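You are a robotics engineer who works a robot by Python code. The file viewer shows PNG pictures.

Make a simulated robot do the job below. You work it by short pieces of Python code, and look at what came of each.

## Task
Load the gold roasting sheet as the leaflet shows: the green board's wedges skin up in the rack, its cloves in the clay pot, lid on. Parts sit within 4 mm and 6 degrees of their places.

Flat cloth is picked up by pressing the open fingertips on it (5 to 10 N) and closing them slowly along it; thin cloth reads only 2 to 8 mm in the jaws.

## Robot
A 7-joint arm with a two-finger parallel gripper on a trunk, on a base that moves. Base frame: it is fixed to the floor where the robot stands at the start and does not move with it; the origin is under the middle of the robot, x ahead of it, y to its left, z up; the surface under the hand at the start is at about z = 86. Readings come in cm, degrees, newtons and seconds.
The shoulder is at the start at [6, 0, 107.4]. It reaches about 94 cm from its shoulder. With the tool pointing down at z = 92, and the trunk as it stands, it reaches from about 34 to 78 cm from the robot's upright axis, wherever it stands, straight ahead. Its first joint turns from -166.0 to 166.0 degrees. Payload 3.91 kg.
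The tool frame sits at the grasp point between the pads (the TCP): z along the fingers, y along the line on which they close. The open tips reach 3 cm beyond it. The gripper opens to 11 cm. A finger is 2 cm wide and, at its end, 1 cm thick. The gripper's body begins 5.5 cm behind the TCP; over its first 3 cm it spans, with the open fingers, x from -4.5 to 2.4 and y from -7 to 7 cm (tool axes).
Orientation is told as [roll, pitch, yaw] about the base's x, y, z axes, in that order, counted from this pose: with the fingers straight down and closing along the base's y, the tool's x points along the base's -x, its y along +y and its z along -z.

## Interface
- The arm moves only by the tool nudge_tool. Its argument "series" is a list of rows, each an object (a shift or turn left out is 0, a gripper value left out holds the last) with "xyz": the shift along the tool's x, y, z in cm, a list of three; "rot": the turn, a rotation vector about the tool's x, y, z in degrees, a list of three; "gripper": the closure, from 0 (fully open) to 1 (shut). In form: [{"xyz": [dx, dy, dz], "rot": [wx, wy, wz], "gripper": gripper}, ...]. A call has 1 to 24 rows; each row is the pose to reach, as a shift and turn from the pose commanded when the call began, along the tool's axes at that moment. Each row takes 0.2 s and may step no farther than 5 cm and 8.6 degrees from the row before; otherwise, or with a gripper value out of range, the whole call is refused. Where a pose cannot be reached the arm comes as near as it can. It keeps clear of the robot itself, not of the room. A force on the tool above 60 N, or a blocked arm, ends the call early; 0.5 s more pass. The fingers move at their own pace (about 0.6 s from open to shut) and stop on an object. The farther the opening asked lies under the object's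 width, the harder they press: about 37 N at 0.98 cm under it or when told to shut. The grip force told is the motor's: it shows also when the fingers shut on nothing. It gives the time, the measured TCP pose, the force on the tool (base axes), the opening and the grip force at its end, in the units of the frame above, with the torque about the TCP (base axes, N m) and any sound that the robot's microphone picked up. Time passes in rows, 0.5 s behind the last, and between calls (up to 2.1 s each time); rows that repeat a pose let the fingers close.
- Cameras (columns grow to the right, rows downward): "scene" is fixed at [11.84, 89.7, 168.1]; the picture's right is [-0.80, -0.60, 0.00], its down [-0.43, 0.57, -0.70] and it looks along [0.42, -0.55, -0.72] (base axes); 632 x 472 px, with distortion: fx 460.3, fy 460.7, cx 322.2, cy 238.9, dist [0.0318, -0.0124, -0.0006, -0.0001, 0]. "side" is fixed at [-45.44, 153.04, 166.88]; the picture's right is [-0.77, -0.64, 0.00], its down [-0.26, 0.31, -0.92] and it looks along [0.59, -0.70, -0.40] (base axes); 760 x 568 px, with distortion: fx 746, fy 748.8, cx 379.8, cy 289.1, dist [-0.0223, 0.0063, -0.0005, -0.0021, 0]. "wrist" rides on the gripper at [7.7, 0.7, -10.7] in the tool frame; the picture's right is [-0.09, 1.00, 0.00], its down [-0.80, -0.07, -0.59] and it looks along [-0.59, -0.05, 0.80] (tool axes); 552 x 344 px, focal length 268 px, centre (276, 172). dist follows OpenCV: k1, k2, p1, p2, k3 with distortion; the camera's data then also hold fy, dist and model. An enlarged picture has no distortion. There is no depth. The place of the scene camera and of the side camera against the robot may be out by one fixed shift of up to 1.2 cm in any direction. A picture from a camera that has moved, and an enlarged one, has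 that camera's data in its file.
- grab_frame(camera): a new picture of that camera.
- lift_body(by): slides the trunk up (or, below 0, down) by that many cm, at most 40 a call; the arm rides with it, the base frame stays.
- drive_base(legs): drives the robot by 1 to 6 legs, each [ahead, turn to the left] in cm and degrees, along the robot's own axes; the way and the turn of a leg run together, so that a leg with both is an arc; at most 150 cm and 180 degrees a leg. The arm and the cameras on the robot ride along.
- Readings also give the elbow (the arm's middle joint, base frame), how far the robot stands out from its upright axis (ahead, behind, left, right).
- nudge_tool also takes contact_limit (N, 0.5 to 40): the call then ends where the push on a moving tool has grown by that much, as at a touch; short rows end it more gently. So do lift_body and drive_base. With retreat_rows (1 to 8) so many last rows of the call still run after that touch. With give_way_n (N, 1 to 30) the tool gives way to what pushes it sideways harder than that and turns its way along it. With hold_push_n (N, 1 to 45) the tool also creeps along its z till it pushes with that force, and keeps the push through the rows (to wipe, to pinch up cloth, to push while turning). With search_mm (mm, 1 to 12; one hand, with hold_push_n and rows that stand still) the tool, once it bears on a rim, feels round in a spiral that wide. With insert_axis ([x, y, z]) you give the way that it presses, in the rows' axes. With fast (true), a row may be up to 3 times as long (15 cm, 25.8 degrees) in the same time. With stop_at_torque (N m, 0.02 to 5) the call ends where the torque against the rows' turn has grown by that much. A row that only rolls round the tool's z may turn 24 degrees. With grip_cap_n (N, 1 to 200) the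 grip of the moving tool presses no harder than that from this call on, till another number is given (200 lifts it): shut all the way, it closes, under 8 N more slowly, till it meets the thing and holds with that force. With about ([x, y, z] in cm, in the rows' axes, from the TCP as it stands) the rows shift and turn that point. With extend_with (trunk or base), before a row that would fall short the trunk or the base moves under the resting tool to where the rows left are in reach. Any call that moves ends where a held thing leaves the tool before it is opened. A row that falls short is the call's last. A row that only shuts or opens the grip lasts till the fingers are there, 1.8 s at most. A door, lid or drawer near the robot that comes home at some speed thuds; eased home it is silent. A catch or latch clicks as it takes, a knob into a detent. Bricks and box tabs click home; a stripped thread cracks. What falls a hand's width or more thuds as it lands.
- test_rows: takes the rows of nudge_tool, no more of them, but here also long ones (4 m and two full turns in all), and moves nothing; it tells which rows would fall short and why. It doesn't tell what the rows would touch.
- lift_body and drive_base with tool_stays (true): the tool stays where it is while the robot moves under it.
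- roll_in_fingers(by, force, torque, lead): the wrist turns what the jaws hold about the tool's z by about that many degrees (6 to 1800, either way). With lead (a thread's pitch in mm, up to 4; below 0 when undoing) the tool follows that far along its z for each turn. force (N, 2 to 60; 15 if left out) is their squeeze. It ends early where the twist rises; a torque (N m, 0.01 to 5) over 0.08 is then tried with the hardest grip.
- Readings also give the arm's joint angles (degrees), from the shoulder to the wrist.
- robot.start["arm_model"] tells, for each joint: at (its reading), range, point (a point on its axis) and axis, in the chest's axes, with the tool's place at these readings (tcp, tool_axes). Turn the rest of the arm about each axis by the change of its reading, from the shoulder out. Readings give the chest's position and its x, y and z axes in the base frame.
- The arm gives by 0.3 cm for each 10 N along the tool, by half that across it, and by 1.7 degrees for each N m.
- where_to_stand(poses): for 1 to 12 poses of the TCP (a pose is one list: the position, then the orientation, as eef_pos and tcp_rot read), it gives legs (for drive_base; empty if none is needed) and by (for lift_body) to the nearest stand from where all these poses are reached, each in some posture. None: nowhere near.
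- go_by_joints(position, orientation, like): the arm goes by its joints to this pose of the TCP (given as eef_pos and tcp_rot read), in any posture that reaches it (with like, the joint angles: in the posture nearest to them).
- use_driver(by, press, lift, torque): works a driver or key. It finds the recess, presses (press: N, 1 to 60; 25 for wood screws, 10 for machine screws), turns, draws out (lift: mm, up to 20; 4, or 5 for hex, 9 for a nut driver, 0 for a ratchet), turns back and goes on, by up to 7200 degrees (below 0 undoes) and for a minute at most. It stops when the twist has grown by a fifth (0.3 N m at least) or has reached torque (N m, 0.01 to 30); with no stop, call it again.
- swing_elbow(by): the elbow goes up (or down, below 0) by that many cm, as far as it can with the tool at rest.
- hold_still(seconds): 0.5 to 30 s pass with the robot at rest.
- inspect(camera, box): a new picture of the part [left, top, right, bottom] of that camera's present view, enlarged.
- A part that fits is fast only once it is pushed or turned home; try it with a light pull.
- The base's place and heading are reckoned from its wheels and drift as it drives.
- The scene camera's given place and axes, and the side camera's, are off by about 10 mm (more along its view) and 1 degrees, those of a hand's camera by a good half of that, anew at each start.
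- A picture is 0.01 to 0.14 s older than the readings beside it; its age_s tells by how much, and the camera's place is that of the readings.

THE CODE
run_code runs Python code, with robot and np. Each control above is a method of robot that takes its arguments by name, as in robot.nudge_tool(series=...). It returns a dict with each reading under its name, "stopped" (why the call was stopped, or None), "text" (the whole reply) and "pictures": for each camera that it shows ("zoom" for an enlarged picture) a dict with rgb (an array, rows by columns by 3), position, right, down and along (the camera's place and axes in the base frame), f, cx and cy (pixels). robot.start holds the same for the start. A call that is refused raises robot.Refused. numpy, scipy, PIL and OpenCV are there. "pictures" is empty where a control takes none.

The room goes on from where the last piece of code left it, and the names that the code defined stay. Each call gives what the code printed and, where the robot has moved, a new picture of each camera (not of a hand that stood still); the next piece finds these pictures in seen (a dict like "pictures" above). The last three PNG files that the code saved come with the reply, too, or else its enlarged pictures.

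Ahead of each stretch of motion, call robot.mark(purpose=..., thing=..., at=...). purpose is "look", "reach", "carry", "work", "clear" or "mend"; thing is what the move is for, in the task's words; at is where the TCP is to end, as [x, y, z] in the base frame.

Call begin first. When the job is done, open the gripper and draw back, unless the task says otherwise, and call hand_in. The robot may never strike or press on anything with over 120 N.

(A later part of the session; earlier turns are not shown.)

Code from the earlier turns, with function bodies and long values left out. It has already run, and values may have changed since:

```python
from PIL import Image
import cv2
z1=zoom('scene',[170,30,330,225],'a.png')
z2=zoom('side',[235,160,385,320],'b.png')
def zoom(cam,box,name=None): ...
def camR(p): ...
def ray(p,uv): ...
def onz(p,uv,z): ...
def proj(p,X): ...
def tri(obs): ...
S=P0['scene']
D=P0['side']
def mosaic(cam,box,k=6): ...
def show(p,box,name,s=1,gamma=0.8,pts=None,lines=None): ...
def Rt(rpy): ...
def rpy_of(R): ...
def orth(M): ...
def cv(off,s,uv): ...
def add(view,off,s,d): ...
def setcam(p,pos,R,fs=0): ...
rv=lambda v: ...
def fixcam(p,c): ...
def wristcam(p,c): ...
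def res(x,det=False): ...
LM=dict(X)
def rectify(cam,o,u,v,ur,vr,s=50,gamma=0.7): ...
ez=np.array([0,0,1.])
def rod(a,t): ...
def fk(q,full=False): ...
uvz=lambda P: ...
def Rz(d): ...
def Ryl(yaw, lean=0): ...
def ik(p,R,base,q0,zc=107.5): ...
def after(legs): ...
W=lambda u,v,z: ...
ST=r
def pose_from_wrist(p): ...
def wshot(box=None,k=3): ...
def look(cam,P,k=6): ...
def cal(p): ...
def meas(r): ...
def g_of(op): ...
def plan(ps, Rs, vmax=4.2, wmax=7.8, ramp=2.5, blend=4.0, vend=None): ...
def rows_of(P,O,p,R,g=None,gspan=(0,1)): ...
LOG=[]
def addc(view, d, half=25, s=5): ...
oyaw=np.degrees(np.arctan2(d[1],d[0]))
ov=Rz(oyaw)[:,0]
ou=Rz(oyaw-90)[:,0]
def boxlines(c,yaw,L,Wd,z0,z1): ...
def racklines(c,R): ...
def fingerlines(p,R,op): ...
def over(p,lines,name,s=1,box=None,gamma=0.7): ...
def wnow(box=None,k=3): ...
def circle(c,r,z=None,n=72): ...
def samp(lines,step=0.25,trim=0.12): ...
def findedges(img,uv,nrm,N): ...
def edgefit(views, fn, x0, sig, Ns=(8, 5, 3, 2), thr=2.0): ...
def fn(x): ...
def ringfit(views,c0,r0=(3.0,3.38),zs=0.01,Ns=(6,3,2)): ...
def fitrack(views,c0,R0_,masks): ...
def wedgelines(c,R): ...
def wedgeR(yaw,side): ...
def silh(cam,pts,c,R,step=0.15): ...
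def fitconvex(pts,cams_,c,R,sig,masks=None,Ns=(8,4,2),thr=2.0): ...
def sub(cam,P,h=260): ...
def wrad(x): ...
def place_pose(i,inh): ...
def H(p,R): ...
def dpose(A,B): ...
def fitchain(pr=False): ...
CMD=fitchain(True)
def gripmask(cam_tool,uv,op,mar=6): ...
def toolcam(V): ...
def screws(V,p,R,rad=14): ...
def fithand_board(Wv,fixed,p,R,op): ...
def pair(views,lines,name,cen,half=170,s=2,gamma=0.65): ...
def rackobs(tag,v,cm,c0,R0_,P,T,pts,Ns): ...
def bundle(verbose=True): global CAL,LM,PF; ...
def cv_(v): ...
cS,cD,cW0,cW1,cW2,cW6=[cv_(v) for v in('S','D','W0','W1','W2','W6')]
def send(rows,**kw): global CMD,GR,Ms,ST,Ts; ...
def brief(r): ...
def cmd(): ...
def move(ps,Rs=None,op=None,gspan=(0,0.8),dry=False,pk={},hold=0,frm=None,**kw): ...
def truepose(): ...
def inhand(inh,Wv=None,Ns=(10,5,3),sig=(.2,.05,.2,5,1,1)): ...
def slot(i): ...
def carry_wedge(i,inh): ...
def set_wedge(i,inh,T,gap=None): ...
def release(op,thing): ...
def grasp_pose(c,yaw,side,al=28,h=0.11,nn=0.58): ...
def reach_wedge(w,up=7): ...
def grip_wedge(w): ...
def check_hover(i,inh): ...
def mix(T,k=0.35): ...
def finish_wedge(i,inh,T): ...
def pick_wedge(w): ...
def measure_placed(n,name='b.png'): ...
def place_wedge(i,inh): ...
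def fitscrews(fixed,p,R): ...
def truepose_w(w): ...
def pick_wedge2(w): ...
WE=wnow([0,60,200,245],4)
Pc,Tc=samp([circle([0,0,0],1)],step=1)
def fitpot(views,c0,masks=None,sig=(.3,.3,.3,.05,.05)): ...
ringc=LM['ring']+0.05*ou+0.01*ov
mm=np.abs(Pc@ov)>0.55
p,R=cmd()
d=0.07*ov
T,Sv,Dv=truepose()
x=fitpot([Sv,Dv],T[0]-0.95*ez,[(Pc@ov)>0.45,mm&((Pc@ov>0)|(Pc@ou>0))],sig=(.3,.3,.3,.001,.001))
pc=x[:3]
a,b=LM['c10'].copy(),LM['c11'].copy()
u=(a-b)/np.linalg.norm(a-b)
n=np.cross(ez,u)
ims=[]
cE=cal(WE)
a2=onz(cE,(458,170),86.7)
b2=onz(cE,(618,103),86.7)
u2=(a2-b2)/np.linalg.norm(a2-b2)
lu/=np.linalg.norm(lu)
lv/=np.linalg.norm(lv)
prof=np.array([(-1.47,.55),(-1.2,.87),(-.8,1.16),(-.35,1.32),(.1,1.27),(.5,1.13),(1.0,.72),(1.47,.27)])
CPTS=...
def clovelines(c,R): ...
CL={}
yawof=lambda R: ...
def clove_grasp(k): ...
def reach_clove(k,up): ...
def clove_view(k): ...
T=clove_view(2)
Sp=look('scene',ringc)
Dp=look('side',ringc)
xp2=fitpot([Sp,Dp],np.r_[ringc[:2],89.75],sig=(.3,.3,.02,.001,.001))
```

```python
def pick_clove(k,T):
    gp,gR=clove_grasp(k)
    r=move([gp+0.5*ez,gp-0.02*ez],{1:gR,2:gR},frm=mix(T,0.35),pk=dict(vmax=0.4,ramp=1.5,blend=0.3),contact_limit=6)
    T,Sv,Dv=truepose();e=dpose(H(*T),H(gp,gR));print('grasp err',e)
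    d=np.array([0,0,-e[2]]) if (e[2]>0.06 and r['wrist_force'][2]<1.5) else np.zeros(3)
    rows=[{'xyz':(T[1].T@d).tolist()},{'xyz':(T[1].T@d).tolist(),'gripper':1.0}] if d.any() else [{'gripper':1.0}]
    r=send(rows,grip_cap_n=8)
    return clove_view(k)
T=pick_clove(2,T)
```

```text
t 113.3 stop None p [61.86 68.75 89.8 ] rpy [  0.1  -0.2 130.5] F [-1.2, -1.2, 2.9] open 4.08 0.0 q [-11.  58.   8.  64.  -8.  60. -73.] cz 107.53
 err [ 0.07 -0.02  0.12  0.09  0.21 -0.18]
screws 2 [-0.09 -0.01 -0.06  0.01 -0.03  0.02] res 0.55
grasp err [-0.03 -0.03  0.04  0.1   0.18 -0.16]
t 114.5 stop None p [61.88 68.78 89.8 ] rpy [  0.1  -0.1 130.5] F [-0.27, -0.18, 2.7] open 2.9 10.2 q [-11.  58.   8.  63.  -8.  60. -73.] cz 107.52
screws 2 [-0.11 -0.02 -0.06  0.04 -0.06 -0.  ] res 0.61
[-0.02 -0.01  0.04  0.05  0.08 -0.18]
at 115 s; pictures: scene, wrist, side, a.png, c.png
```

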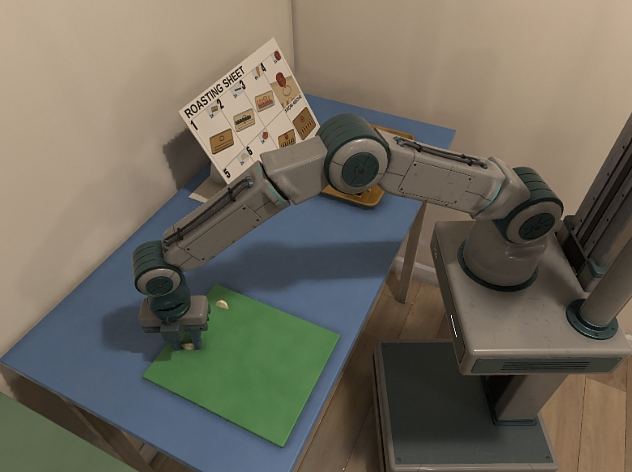

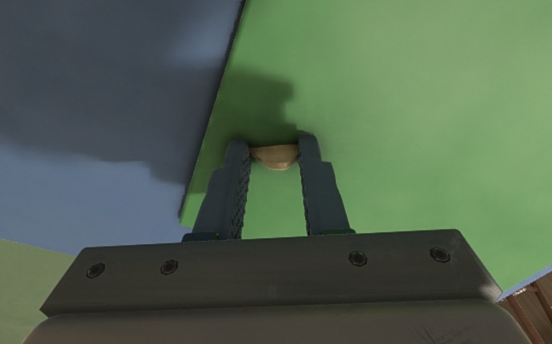

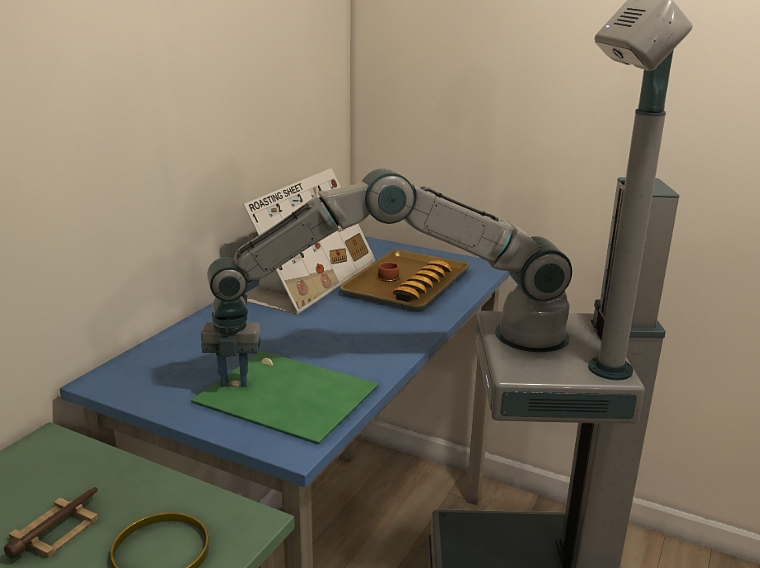

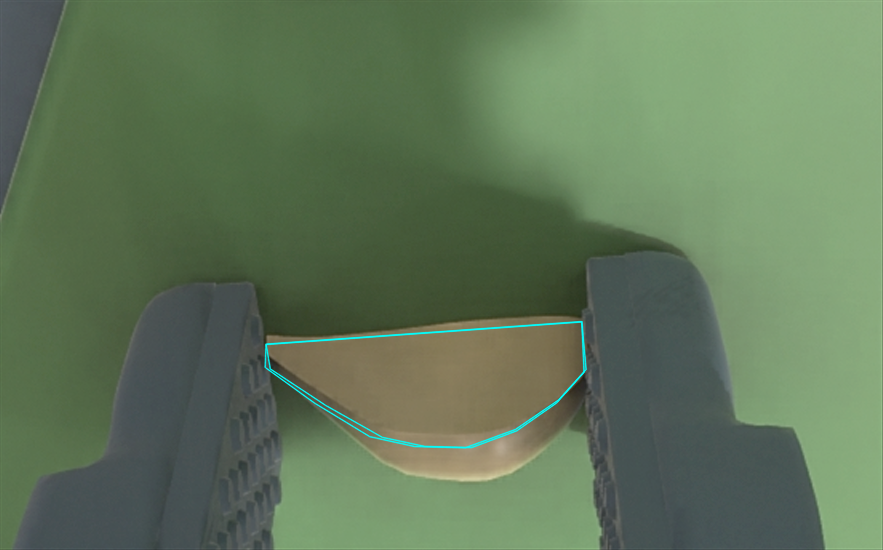

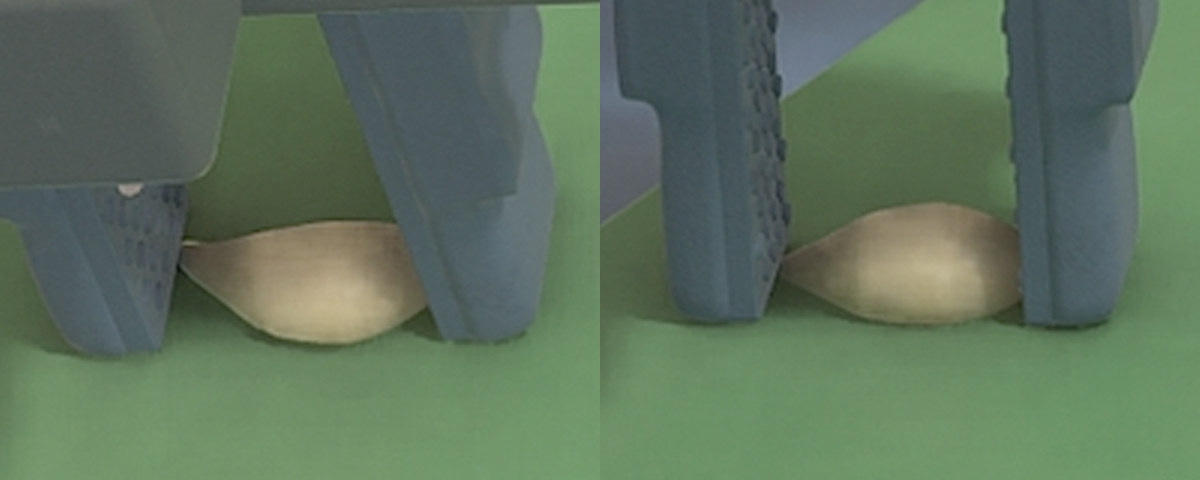

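```python
potc=np.r_[xp2[:2],89.75]
def carry_clove(du):
    pp=potc+du*ou+3.2*ez;pR=Ryl(oyaw-90);p,R=cmd()
    robot.mark(purpose="carry",thing="clove",at=pp.tolist())
    r=move([p+5.5*ez,pp+3*ez,pp],{0.6:None,2.0:pR,3:pR},pk=dict(vmax=4.0,blend=[3,2.2],ramp=3.5))
    T,Sv,Dv=truepose();Wv=wnow([207,85,345,200],4);Wv['tp'],Wv['tR']=T
    e=T[0]-pp;print('u,v,z',e@ou,e@ov,e[2])
    over(Wv,[circle(potc,2.5)]+clovelines(T[0]-3.03*ez-0.32*ou,Rz(oyaw+180)),'a.png',1.6);pair([Sv,Dv],[],'c.png',T[0]-3*ez,100,3)
    return T
T=carry_clove(0.57)
```

```text
t 119.6 stop None p [76.33  1.7  92.78] rpy [-0.2 -0.1 12.7] F [-0.1, -0.2, -0.1] open 2.9 10.1 q [ 38.  41. -22.  93.  19.  49. -42.] cz 107.42
 err [ 0.09  0.03 -0.17 -0.17 -0.14 -0.  ]
screws 2 [-0.22  0.07  0.11 -0.01 -0.03 -0.19] res 0.72
u,v,z -0.10378991294645568 0.12322686497569 -0.06117946710195099
at 120 s; pictures: scene, wrist, side, a.png, c.png
```

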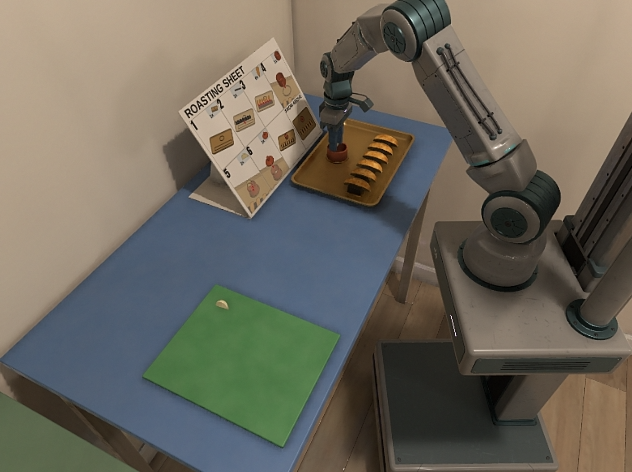

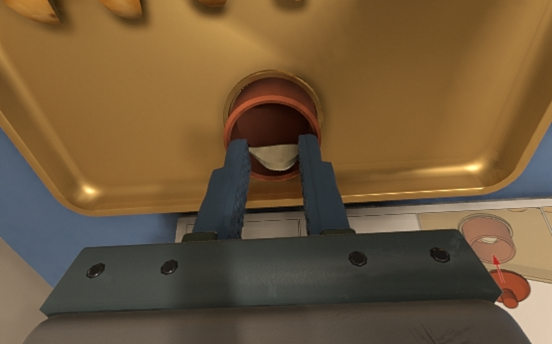

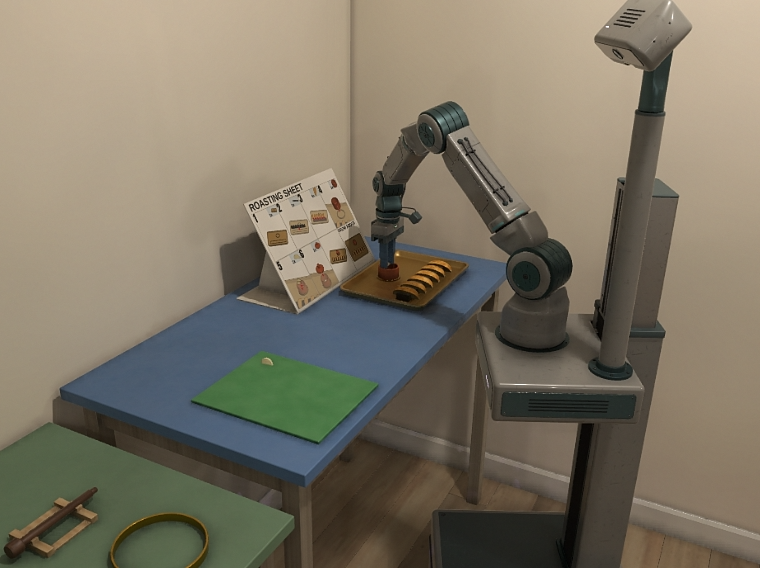

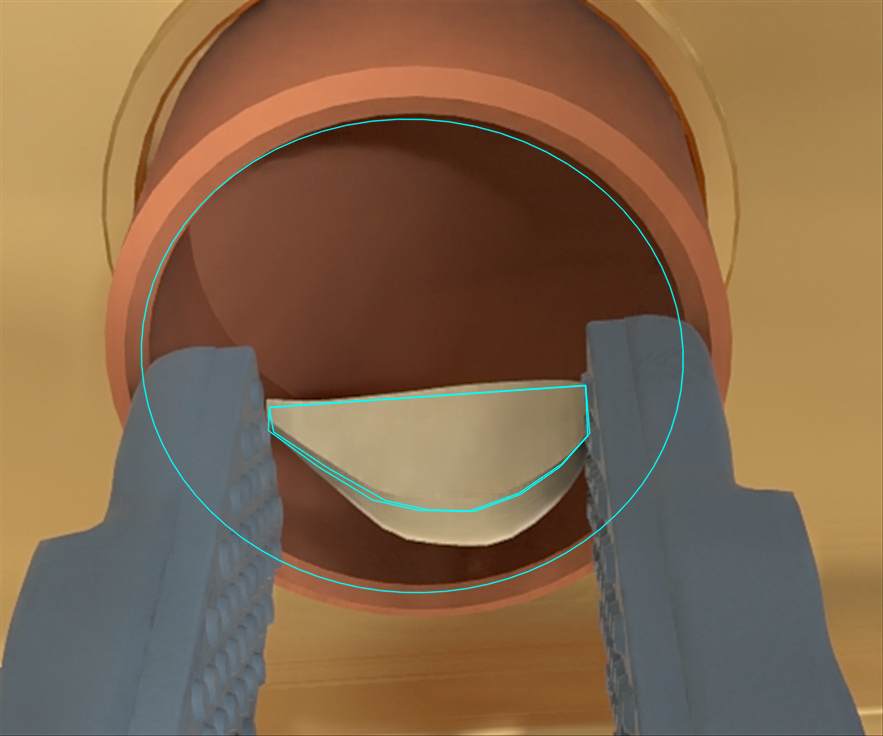

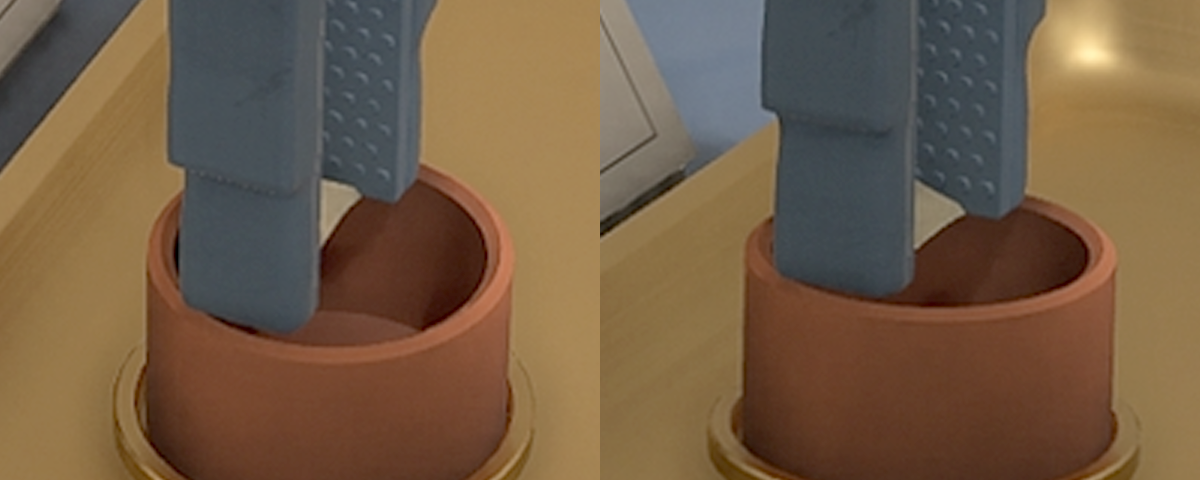

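```python
r=release(4.2,'clove')
def potview():
    T,Sv,Dv=truepose();Wv=wnow([207,70,345,215],4);Wv['tp'],Wv['tR']=T
    ls=[l for du in(0.25,-1.55) for l in clovelines(np.r_[potc[:2],86.85]+du*ou,Rz(oyaw+180))]
    over(Wv,[circle(potc,2.5),circle(potc,2.5,86.85)]+ls,'a.png',1.6,gamma=0.6)
potview()
```

```text
t 120.1 stop None p [76.33  1.71 92.77] rpy [-0.2 -0.1 12.7] F [-0.23, -0.09, -0.27] open 4.18 0.2 q [ 38.  41. -22.  93.  19.  49. -42.] cz 107.41
screws 2 [-0.2   0.04  0.09 -0.   -0.03 -0.14] res 0.57
at 120 s; pictures: scene, wrist, side, a.png
```

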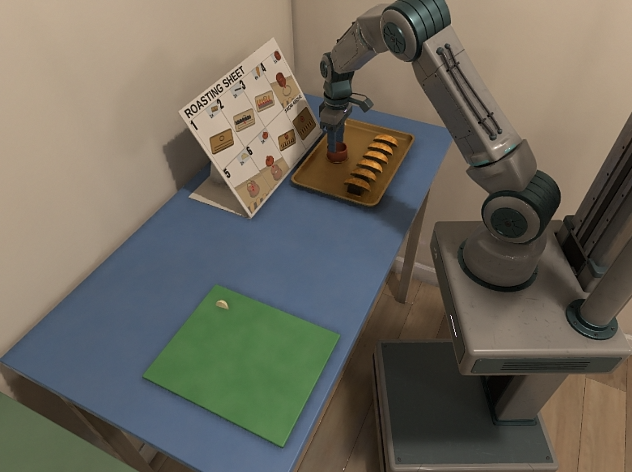

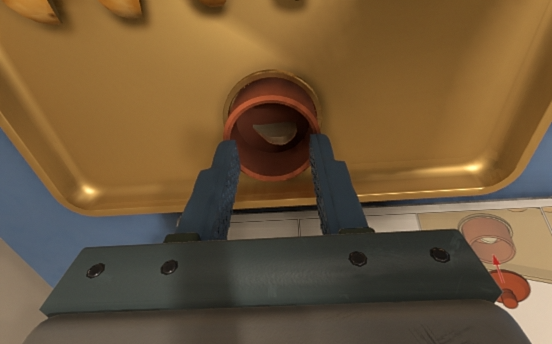

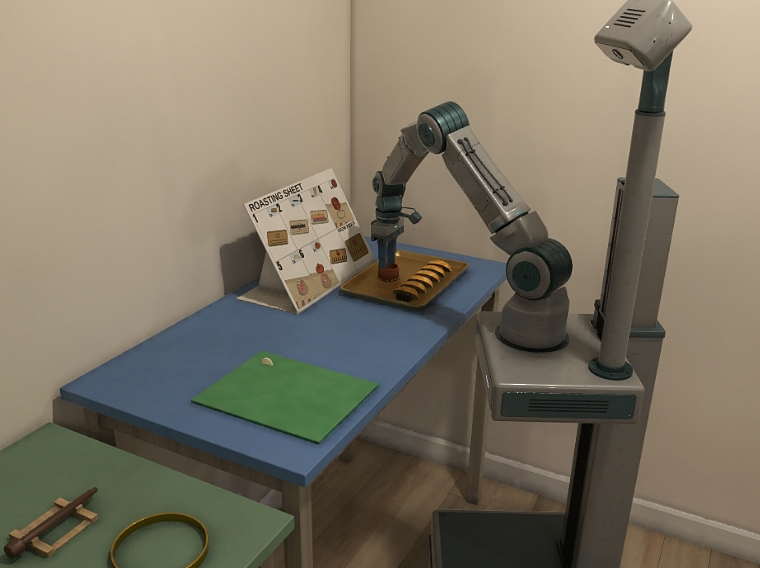

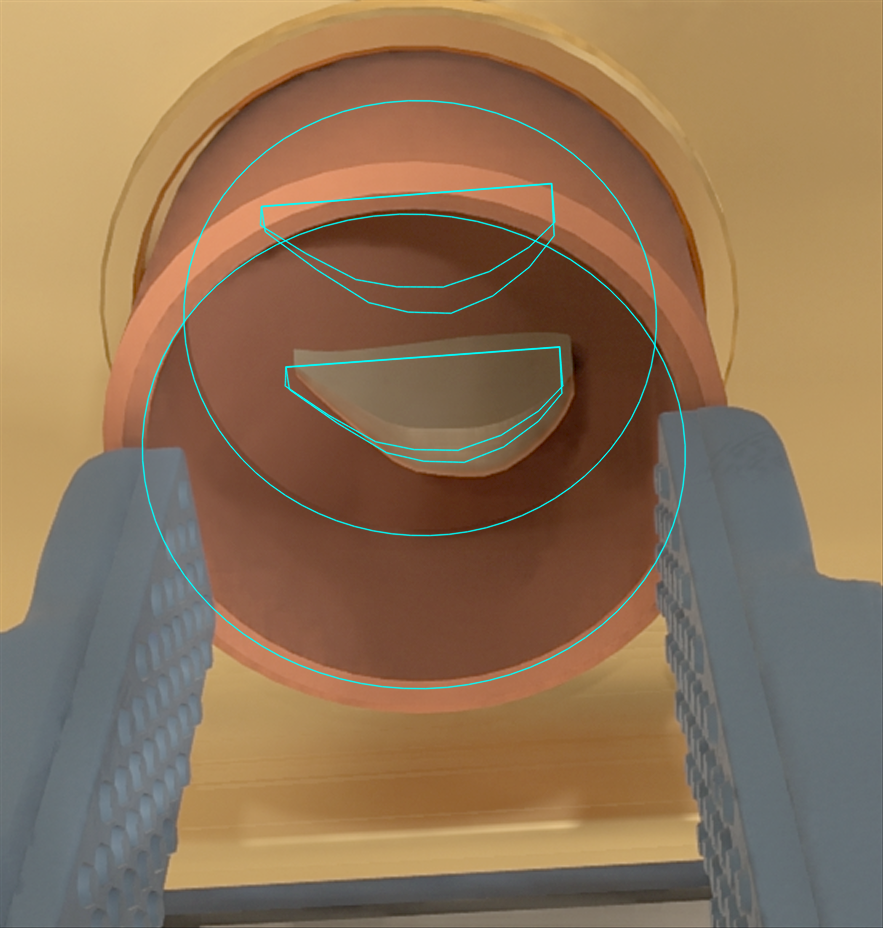

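```python
gp,gR=clove_grasp(1);p,R=cmd()
P,O=plan([p,p+3*ez,gp+6*ez,gp+1.0*ez],{0:R,0.8:R,2.3:gR,3:gR},blend=2.5);tt=robot.test_rows(series=rows_of(P,O,p,R))['text'];print(len(P),tt)
assert tt.startswith('every row')
r=reach_clove(1,3)
T=clove_view(1)
assert abs(dpose(H(*T),H(gp+ez,gR))[:3]).max()<0.35
T=pick_clove(1,T)
```

```text
18 every row is in reach
t 124.2 stop None p [63.37 58.15 90.81] rpy [ -0.3   0.1 -73.3] F [0.1, 0.1, 0.1] open 4.18 0.1 q [-31.  52. -39.  85.  37.  56.  94.] cz 107.52
 err [-0.04  0.02  0.11  0.01  0.32 -0.03]
screws 1 [-0.08 -0.04 -0.09 -0.01  0.02 -0.01] res 0.15
[-0.12 -0.02  1.02 -0.    0.34 -0.03]
t 125.5 stop None p [63.46 58.11 89.77] rpy [ -0.    0.1 -73.3] F [0.5, -0.8, 3.2] open 4.17 0.0 q [-31.  53. -38.  85.  37.  55.  94.] cz 107.53
 err [ 0.05 -0.02  0.09  0.1   0.03 -0.03]
screws 1 [ 0.02  0.01 -0.03 -0.03  0.1  -0.  ] res 0.29
grasp err [ 0.06 -0.02  0.04  0.06  0.13 -0.03]
t 126.9 stop None p [63.45 58.13 89.77] rpy [  0.1   0.  -73.3] F [0.03, -0.41, 2.96] open 2.86 9.2 q [-31.  53. -38.  85.  37.  55.  94.] cz 107.52
screws 1 [ 0.02  0.   -0.03 -0.02  0.06 -0.04] res 0.3
[ 0.06 -0.    0.04  0.01 -0.03 -0.07]
at 127 s; pictures: scene, wrist, side, a.png, c.png
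```

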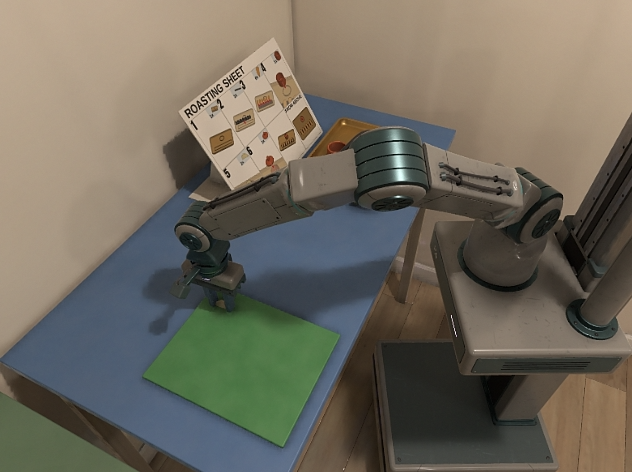

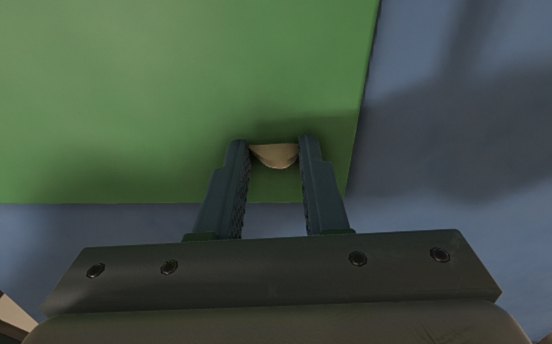

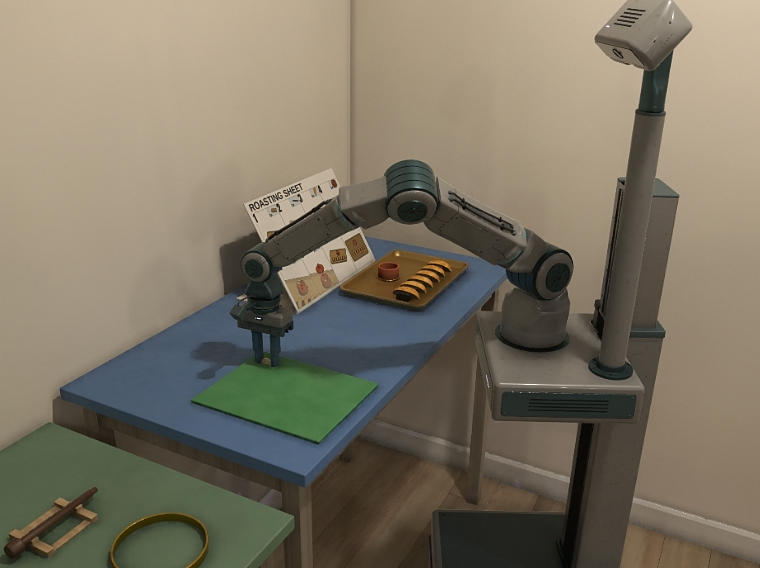

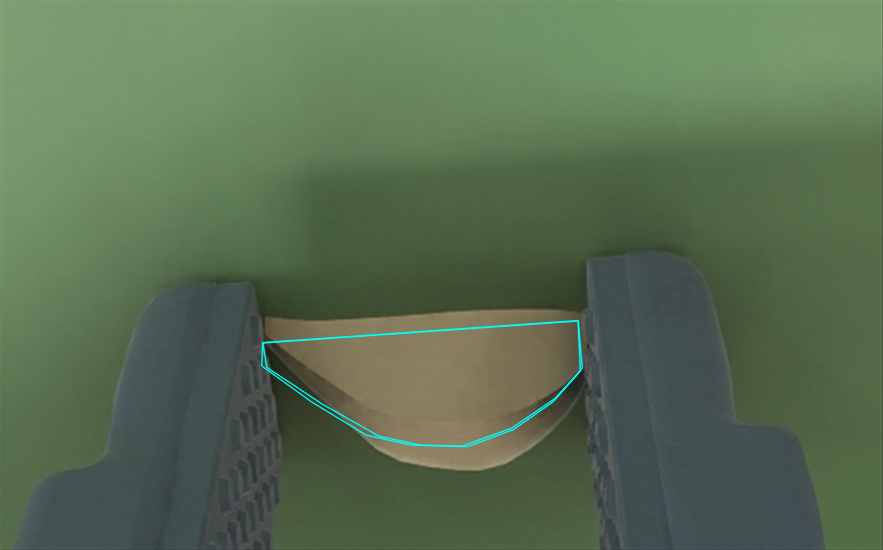

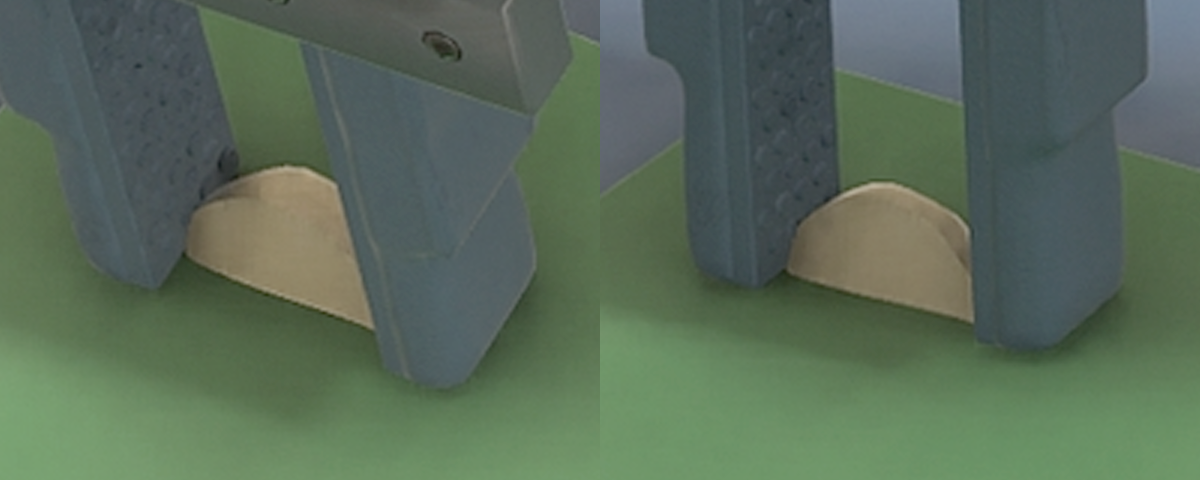

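```python
T=carry_clove(-1.02)
```

```text
t 131.3 stop None p [74.66  1.44 92.99] rpy [-0.1 -0.1 12.8] F [0.5, 0.2, 0.9] open 2.91 7.9 q [ 38.  40. -23.  97.  20.  48. -43.] cz 107.49
 err [-0.03  0.12  0.04 -0.08 -0.12  0.1 ]
screws 2 [-0.05  0.02 -0.05  0.09  0.01 -0.21] res 0.59
u,v,z -0.04547837371409241 0.15032334402180517 -0.0132617936584154
at 131 s; pictures: scene, wrist, side, a.png, c.png
```

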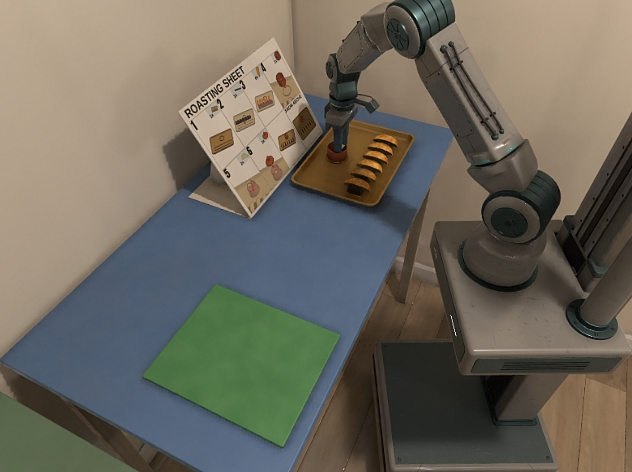

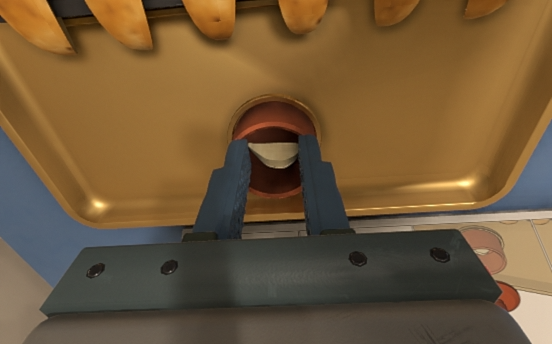

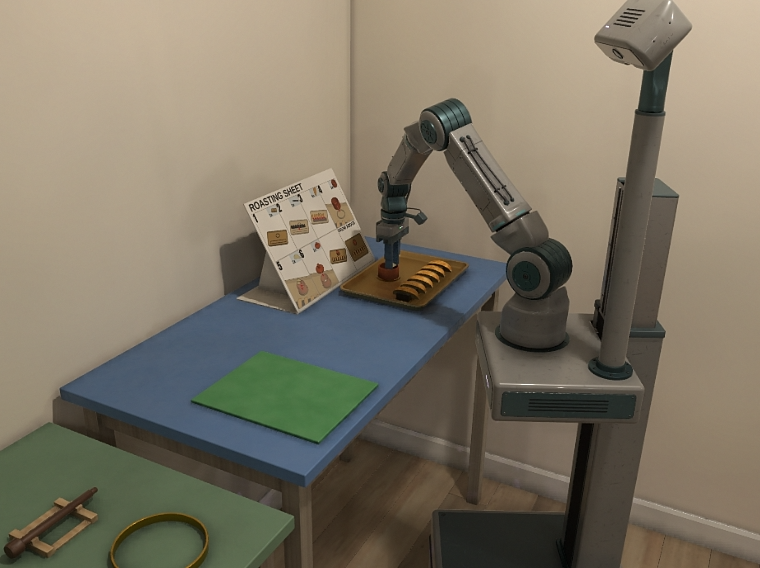

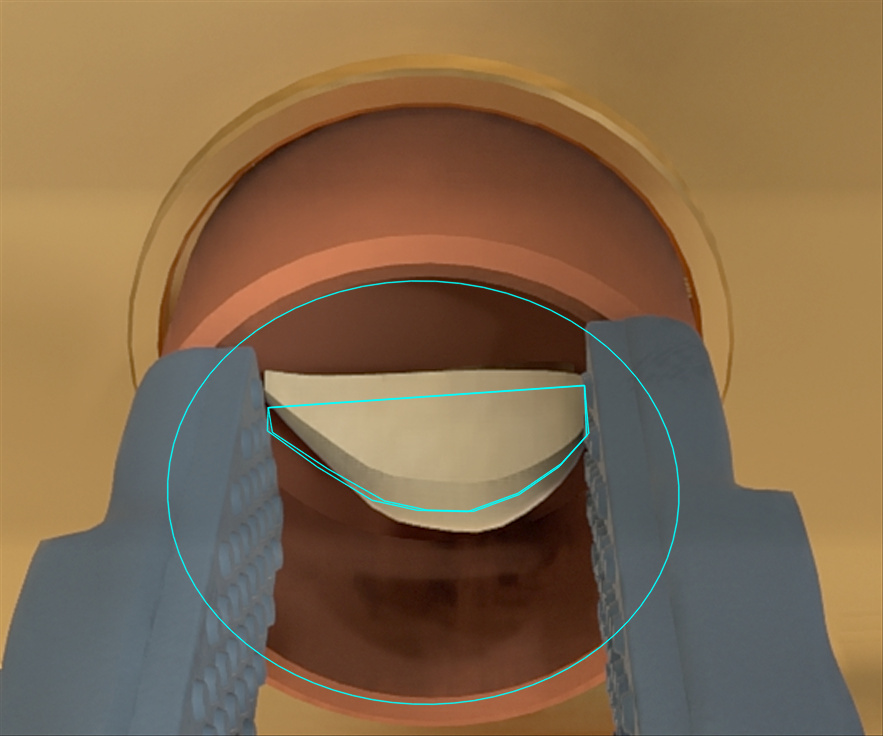

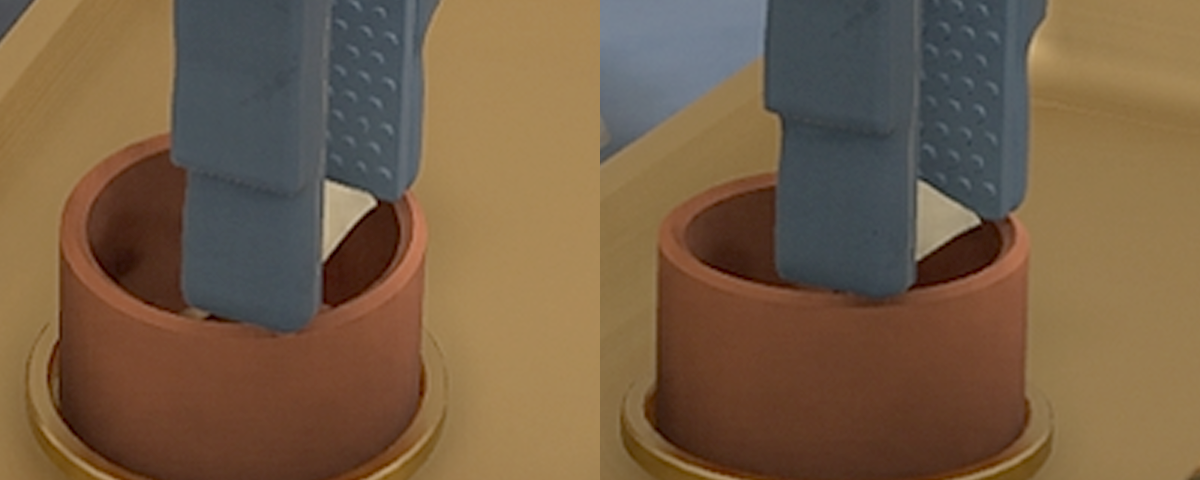

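```python
r=release(4.2,'clove')
potview()
# lid position from the earlier wrist view
lidc=W(99.3,-35.6,86.95);mk=(Pc@ou<-0.15)
for z in(86.8,87.0):
    x=edgefit([cW2],lambda x:[(cW2,Pc[mk]*x[3]+x[:3],Tc[mk])],np.r_[lidc[:2],z,2.9],np.array([1,1,.001,.2]),Ns=(8,4,2));print(uvz(x[:3]))
show(cW2,[880,830,1130,970],'b.png',4,lines=[proj(cW2,circle(x[:3],x[3]))])
print(uvz(tri([(cal(dict(z1,cam='scene')),(142,196)),(cal(dict(z2,cam='side')),(144,156))])[0]),uvz(tri([(cal(dict(z1,cam='scene')),(374,17)),(cal(dict(z2,cam='side')),(457,28))])[0]))
S1=cal(dict(S,cam='scene'));D1=cal(dict(D,cam='side'))
# room corner (vertical line) from the two fixed views
o1,d1=ray(S1,(293,50));o2,d2=ray(D1,(351,150));t_=np.linalg.solve(np.c_[d1[:2],-d2[:2]],(o2-o1)[:2]);print('corner',uvz(o1+d1*t_[0]))
o3,d3=ray(cW2,np.array([640,740])/.9);t_=np.linalg.solve(np.c_[d1[:2],-d3[:2]],(o3-o1)[:2]);print('corner',uvz(o1+d1*t_[0]))
print(robot.where_to_stand(poses=[list(W(99.3,-35.6,90.5))+[0,0,5],list(W(99.3,-35.6,97))+[0,0,5],list(potc+4.5*ez)+[0,0,12]])['text'])
print(ST['robot x, y, heading'],uvz(np.array(ST['robot x, y, heading'])))
```

```text
t 131.9 stop None p [74.66  1.43 92.99] rpy [-0.1 -0.1 12.8] F [0.02, -0.16, 0.04] open 4.16 0.1 q [ 38.  40. -23.  97.  20.  48. -43.] cz 107.49
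screws 2 [-0.06  0.03 -0.04 -0.02 -0.02 -0.23] res 0.69
fit [104.46 -13.46  86.8    2.77] n [33] med 0.4
[ 99.14 -35.58  86.8 ]
fit [104.72 -13.4   87.     2.9 ] n [33] med 0.05
[ 99.4  -35.58  87.  ]
[ 98.37  17.53 112.25] [ 98.15 -24.07 112.4 ]
corner [ 156.54 -138.65   50.64]
corner [109.07 -53.94  94.51]
legs: [[0.0, -45.0], [31.82, 0.0], [0.0, 30.0]]
by: -20.0
[17.91, 11.98, 38.6] [20.06  7.85 38.6 ]
at 132 s; pictures: scene, wrist, side, a.png, b.png
```

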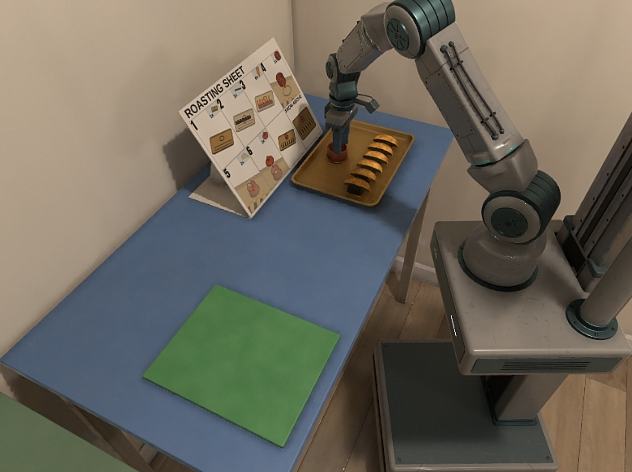

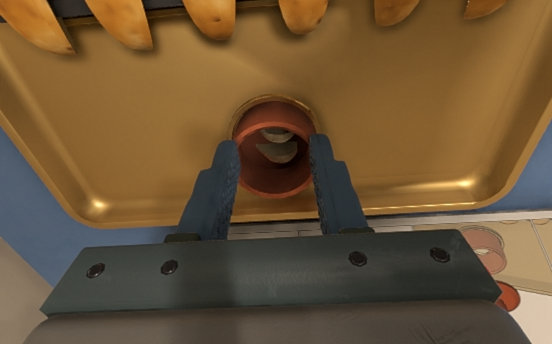

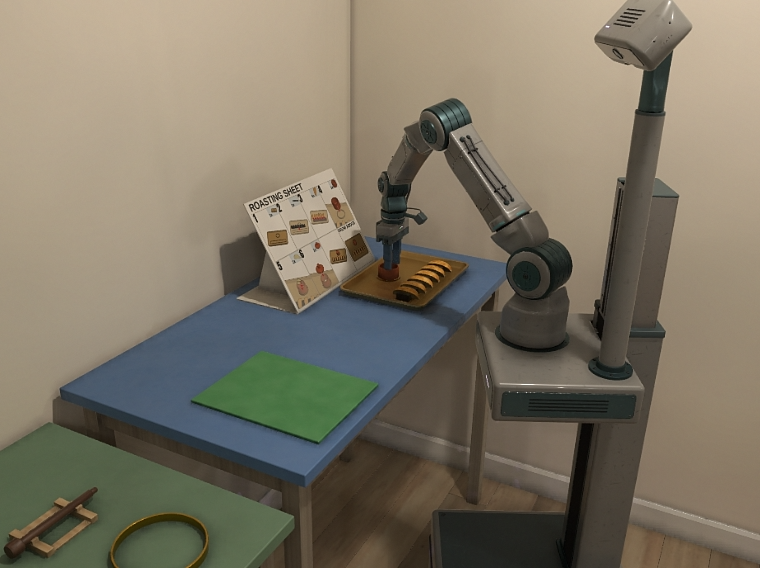

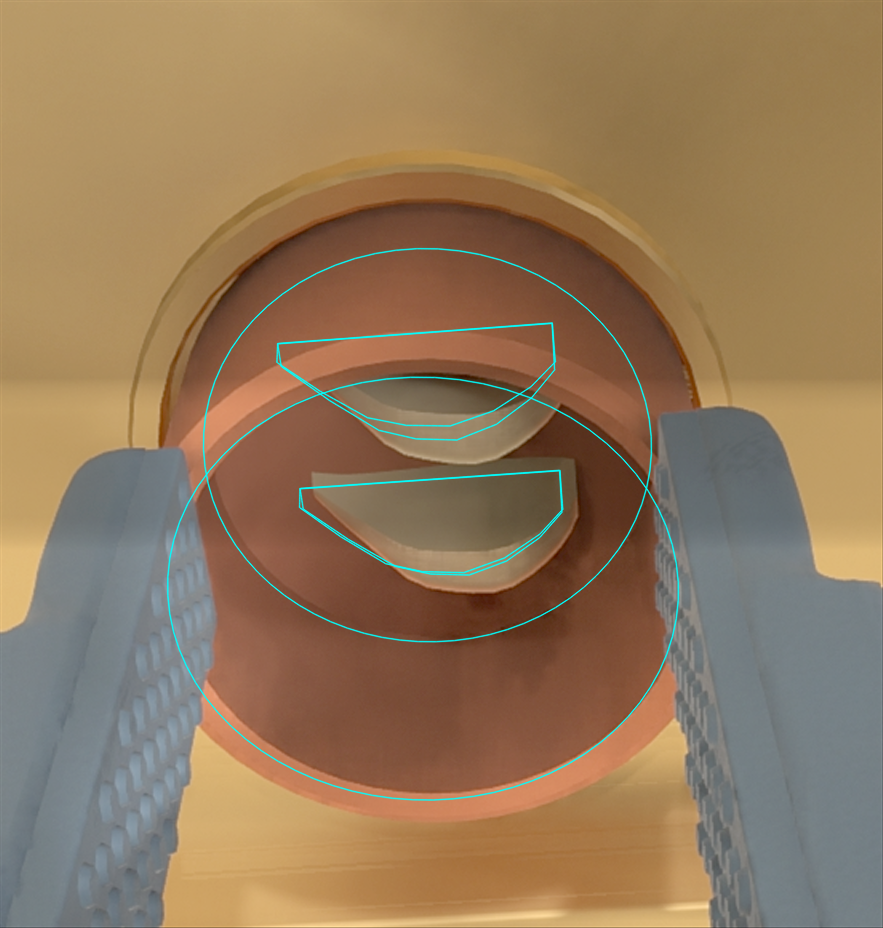

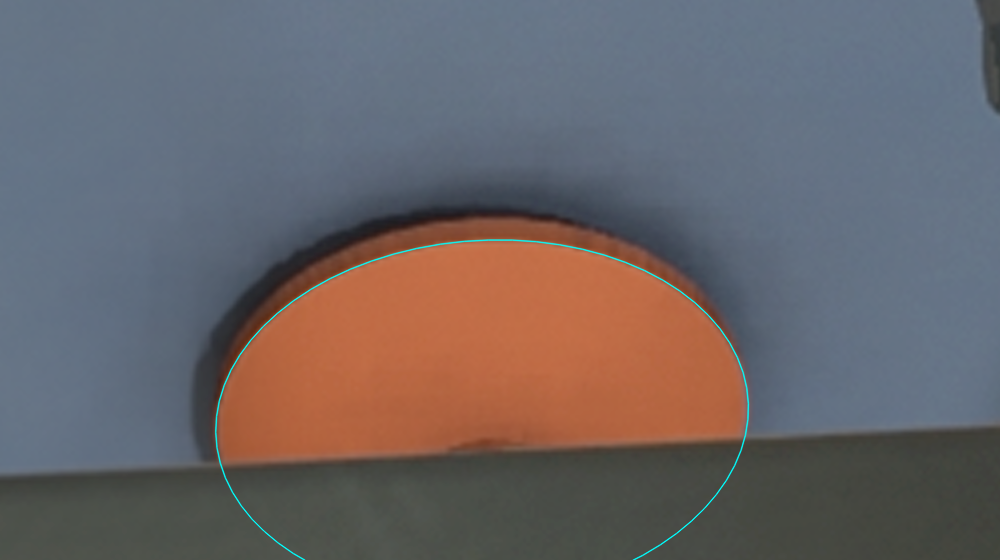

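```python
b0=np.array(ST['robot x, y, heading']);dl=after([[6.5,-26]]);b1=np.r_[b0[:2]+(Rz(b0[2])@np.r_[dl[:2],0])[:2],b0[2]+dl[2]];print(uvz(b1))
knob=W(99.4,-35.58,88.4);lR=Ryl(12.4-8,35);lp=knob-2.5*lR[:,2]
q=np.array(ST['joint angles'])
for n_,pp_ in(('hover',lp+4*ez),('grasp',lp),('pot',potc+2.0*ez-2.5*lR[:,2])):
    q,e=ik(pp_,lR,b1,q);print(n_,q.round(),e,uvz(pp_-20.5*lR[:,2]))
    assert e<0.05
p,R=cmd()
robot.mark(purpose="clear",thing="clay pot",at=(p+6*ez).tolist())
r=move([p+6*ez],R,pk=dict(vmax=3))
robot.mark(purpose="reach",thing="lid",at=lp.tolist())
r=robot.drive_base(legs=[[6.5,-26]]);ST=r;LOG.append(r);brief(r);print(r['robot x, y, heading'],uvz(meas(r)[0]))
Ts=[np.eye(4)];Ms=[H(*meas(r))];CMD=fitchain()
p,R=meas(ST);Sv=look('scene',p+3*ez);Dv=look('side',p+3*ez)
pair([Sv,Dv],fingerlines(p,R,ST['opening']),'b.png',p+2*ez,170,2)
```

```text
[26.34  9.33 12.6 ]
hover [ 37.  63.  -5.  51.  33.  40. -51.] 0.0005902159913549613 [ 86.34 -33.74 111.24]
grasp [ 37.  66.  -3.  51.  34.  36. -53.] 0.008180573885648586 [ 86.34 -33.74 107.24]
pot [ 80.  33.  49. 132.  43.  -8. -79.] 0.0007134024359308378 [ 61.19 -12.91 110.59]
t 133.3 stop None p [74.61  1.3  98.96] rpy [-0.1 -0.1 12.8] F [0.0, 0.6, -0.3] open 4.16 0.0 q [ 36.  35. -25.  94.  17.  55. -41.] cz 107.49
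 err [-0.08 -0.02  0.01 -0.07 -0.12  0.1 ]
t 135.3 stop None p [ 70.27 -19.57  98.92] rpy [ -0.1  -0.1 -13.2] F [0.1, -0.2, -0.7] open 4.16 0.0 q [ 36.  35. -25.  94.  17.  55. -41.] cz 107.24
[23.61, 14.69, 13.1] [ 64.43 -34.2   98.92]
at 135 s; pictures: scene, wrist, side, b.png
```

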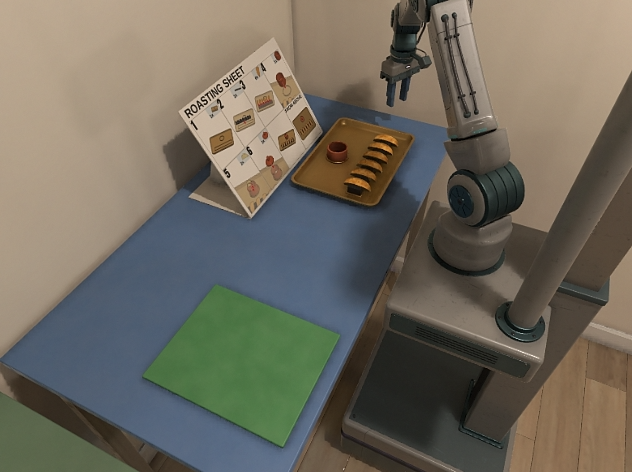

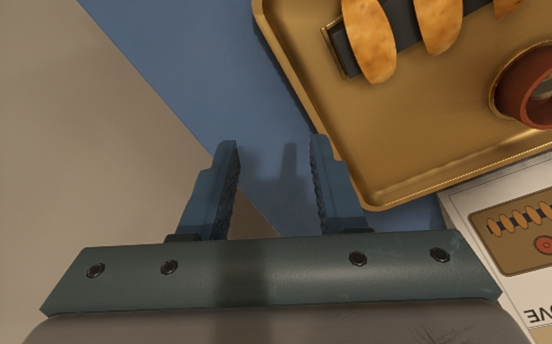

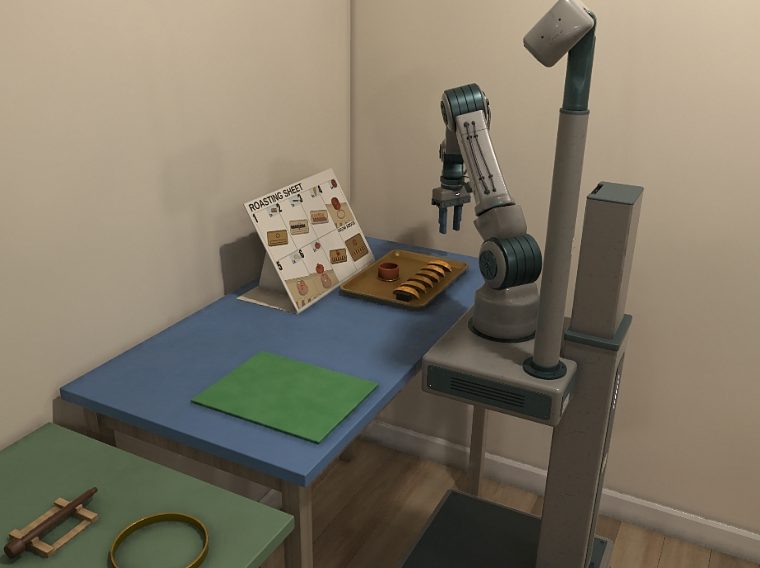

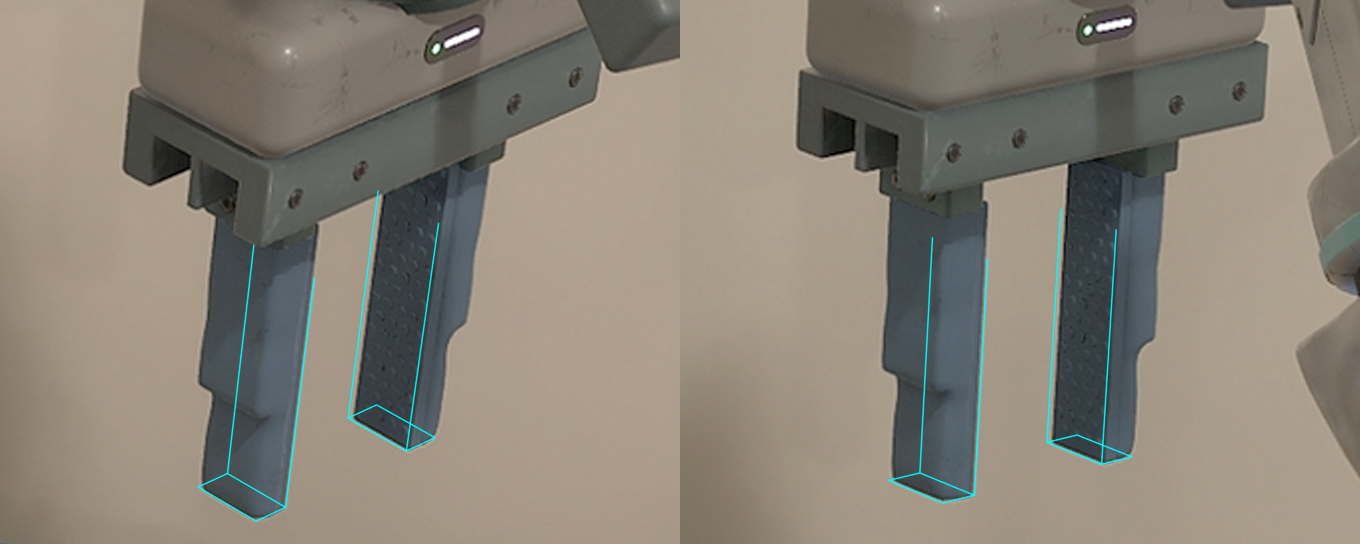

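```python
o=measure_placed(6,'c.png')
T,Sv,Dv=truepose();Ms=[H(*T)];CMD=fitchain()
hv=lp-4*(Rz(4.4)[:,0])+3.5*ez
p,R=cmd();P,O=plan([p,hv,lp],{0:R,1:lR,2:lR});print(robot.test_rows(series=rows_of(P,O,p,R))['text'])
r=move([hv],lR,op=4.2,pk=dict(vmax=3,ramp=3))
T,Sv,Dv=truepose();TL1=T;WL1=wnow([184,40,368,200],4);WL1['tp'],WL1['tR']=T
lidc=W(99.4,-35.58,87.0)
over(WL1,[circle(lidc,2.9),circle(lidc,0.87,89.0)],'a.png',1.6)
za=zoom('scene',[240,0,440,150]);zb=zoom('side',[280,130,480,280]);Image.fromarray(np.hstack([za['rgb'],cv2.resize(zb['rgb'],(632,472))])).save('b.png')
```

```text
0 d(u,v,z) [-0.03  0.02  0.04] roll,pitch,yaw [-1.08 -0.96  1.28]
1 d(u,v,z) [0.03 0.05 0.05] roll,pitch,yaw [-0.96 -0.04  0.51]
2 d(u,v,z) [-0.13  0.03  0.03] roll,pitch,yaw [-0.67 -0.44  0.86]
3 d(u,v,z) [-0.06  0.03  0.03] roll,pitch,yaw [-0.76 -0.17  0.62]
4 d(u,v,z) [-0.08  0.02  0.02] roll,pitch,yaw [-0.61 -0.05  0.55]
5 d(u,v,z) [-0.04  0.01  0.03] roll,pitch,yaw [-0.95 -0.42  0.7 ]
screws 2 [-0.08  0.07  0.01  0.02 -0.02 -0.  ] res 0.33
every row is in reach
t 138.5 stop None p [ 99.17 -14.02  94.02] rpy [  0.1 -35.1   4. ] F [0.4, 0.2, 0.4] open 4.16 0.1 q [ 41.  56.  -0.  65.  34.  33. -57.] cz 107.24
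 err [-0.13 -0.2   0.07  0.09 -0.09 -0.34]
screws failed
at 139 s; pictures: scene, wrist, side, c.png, a.png, b.png
```

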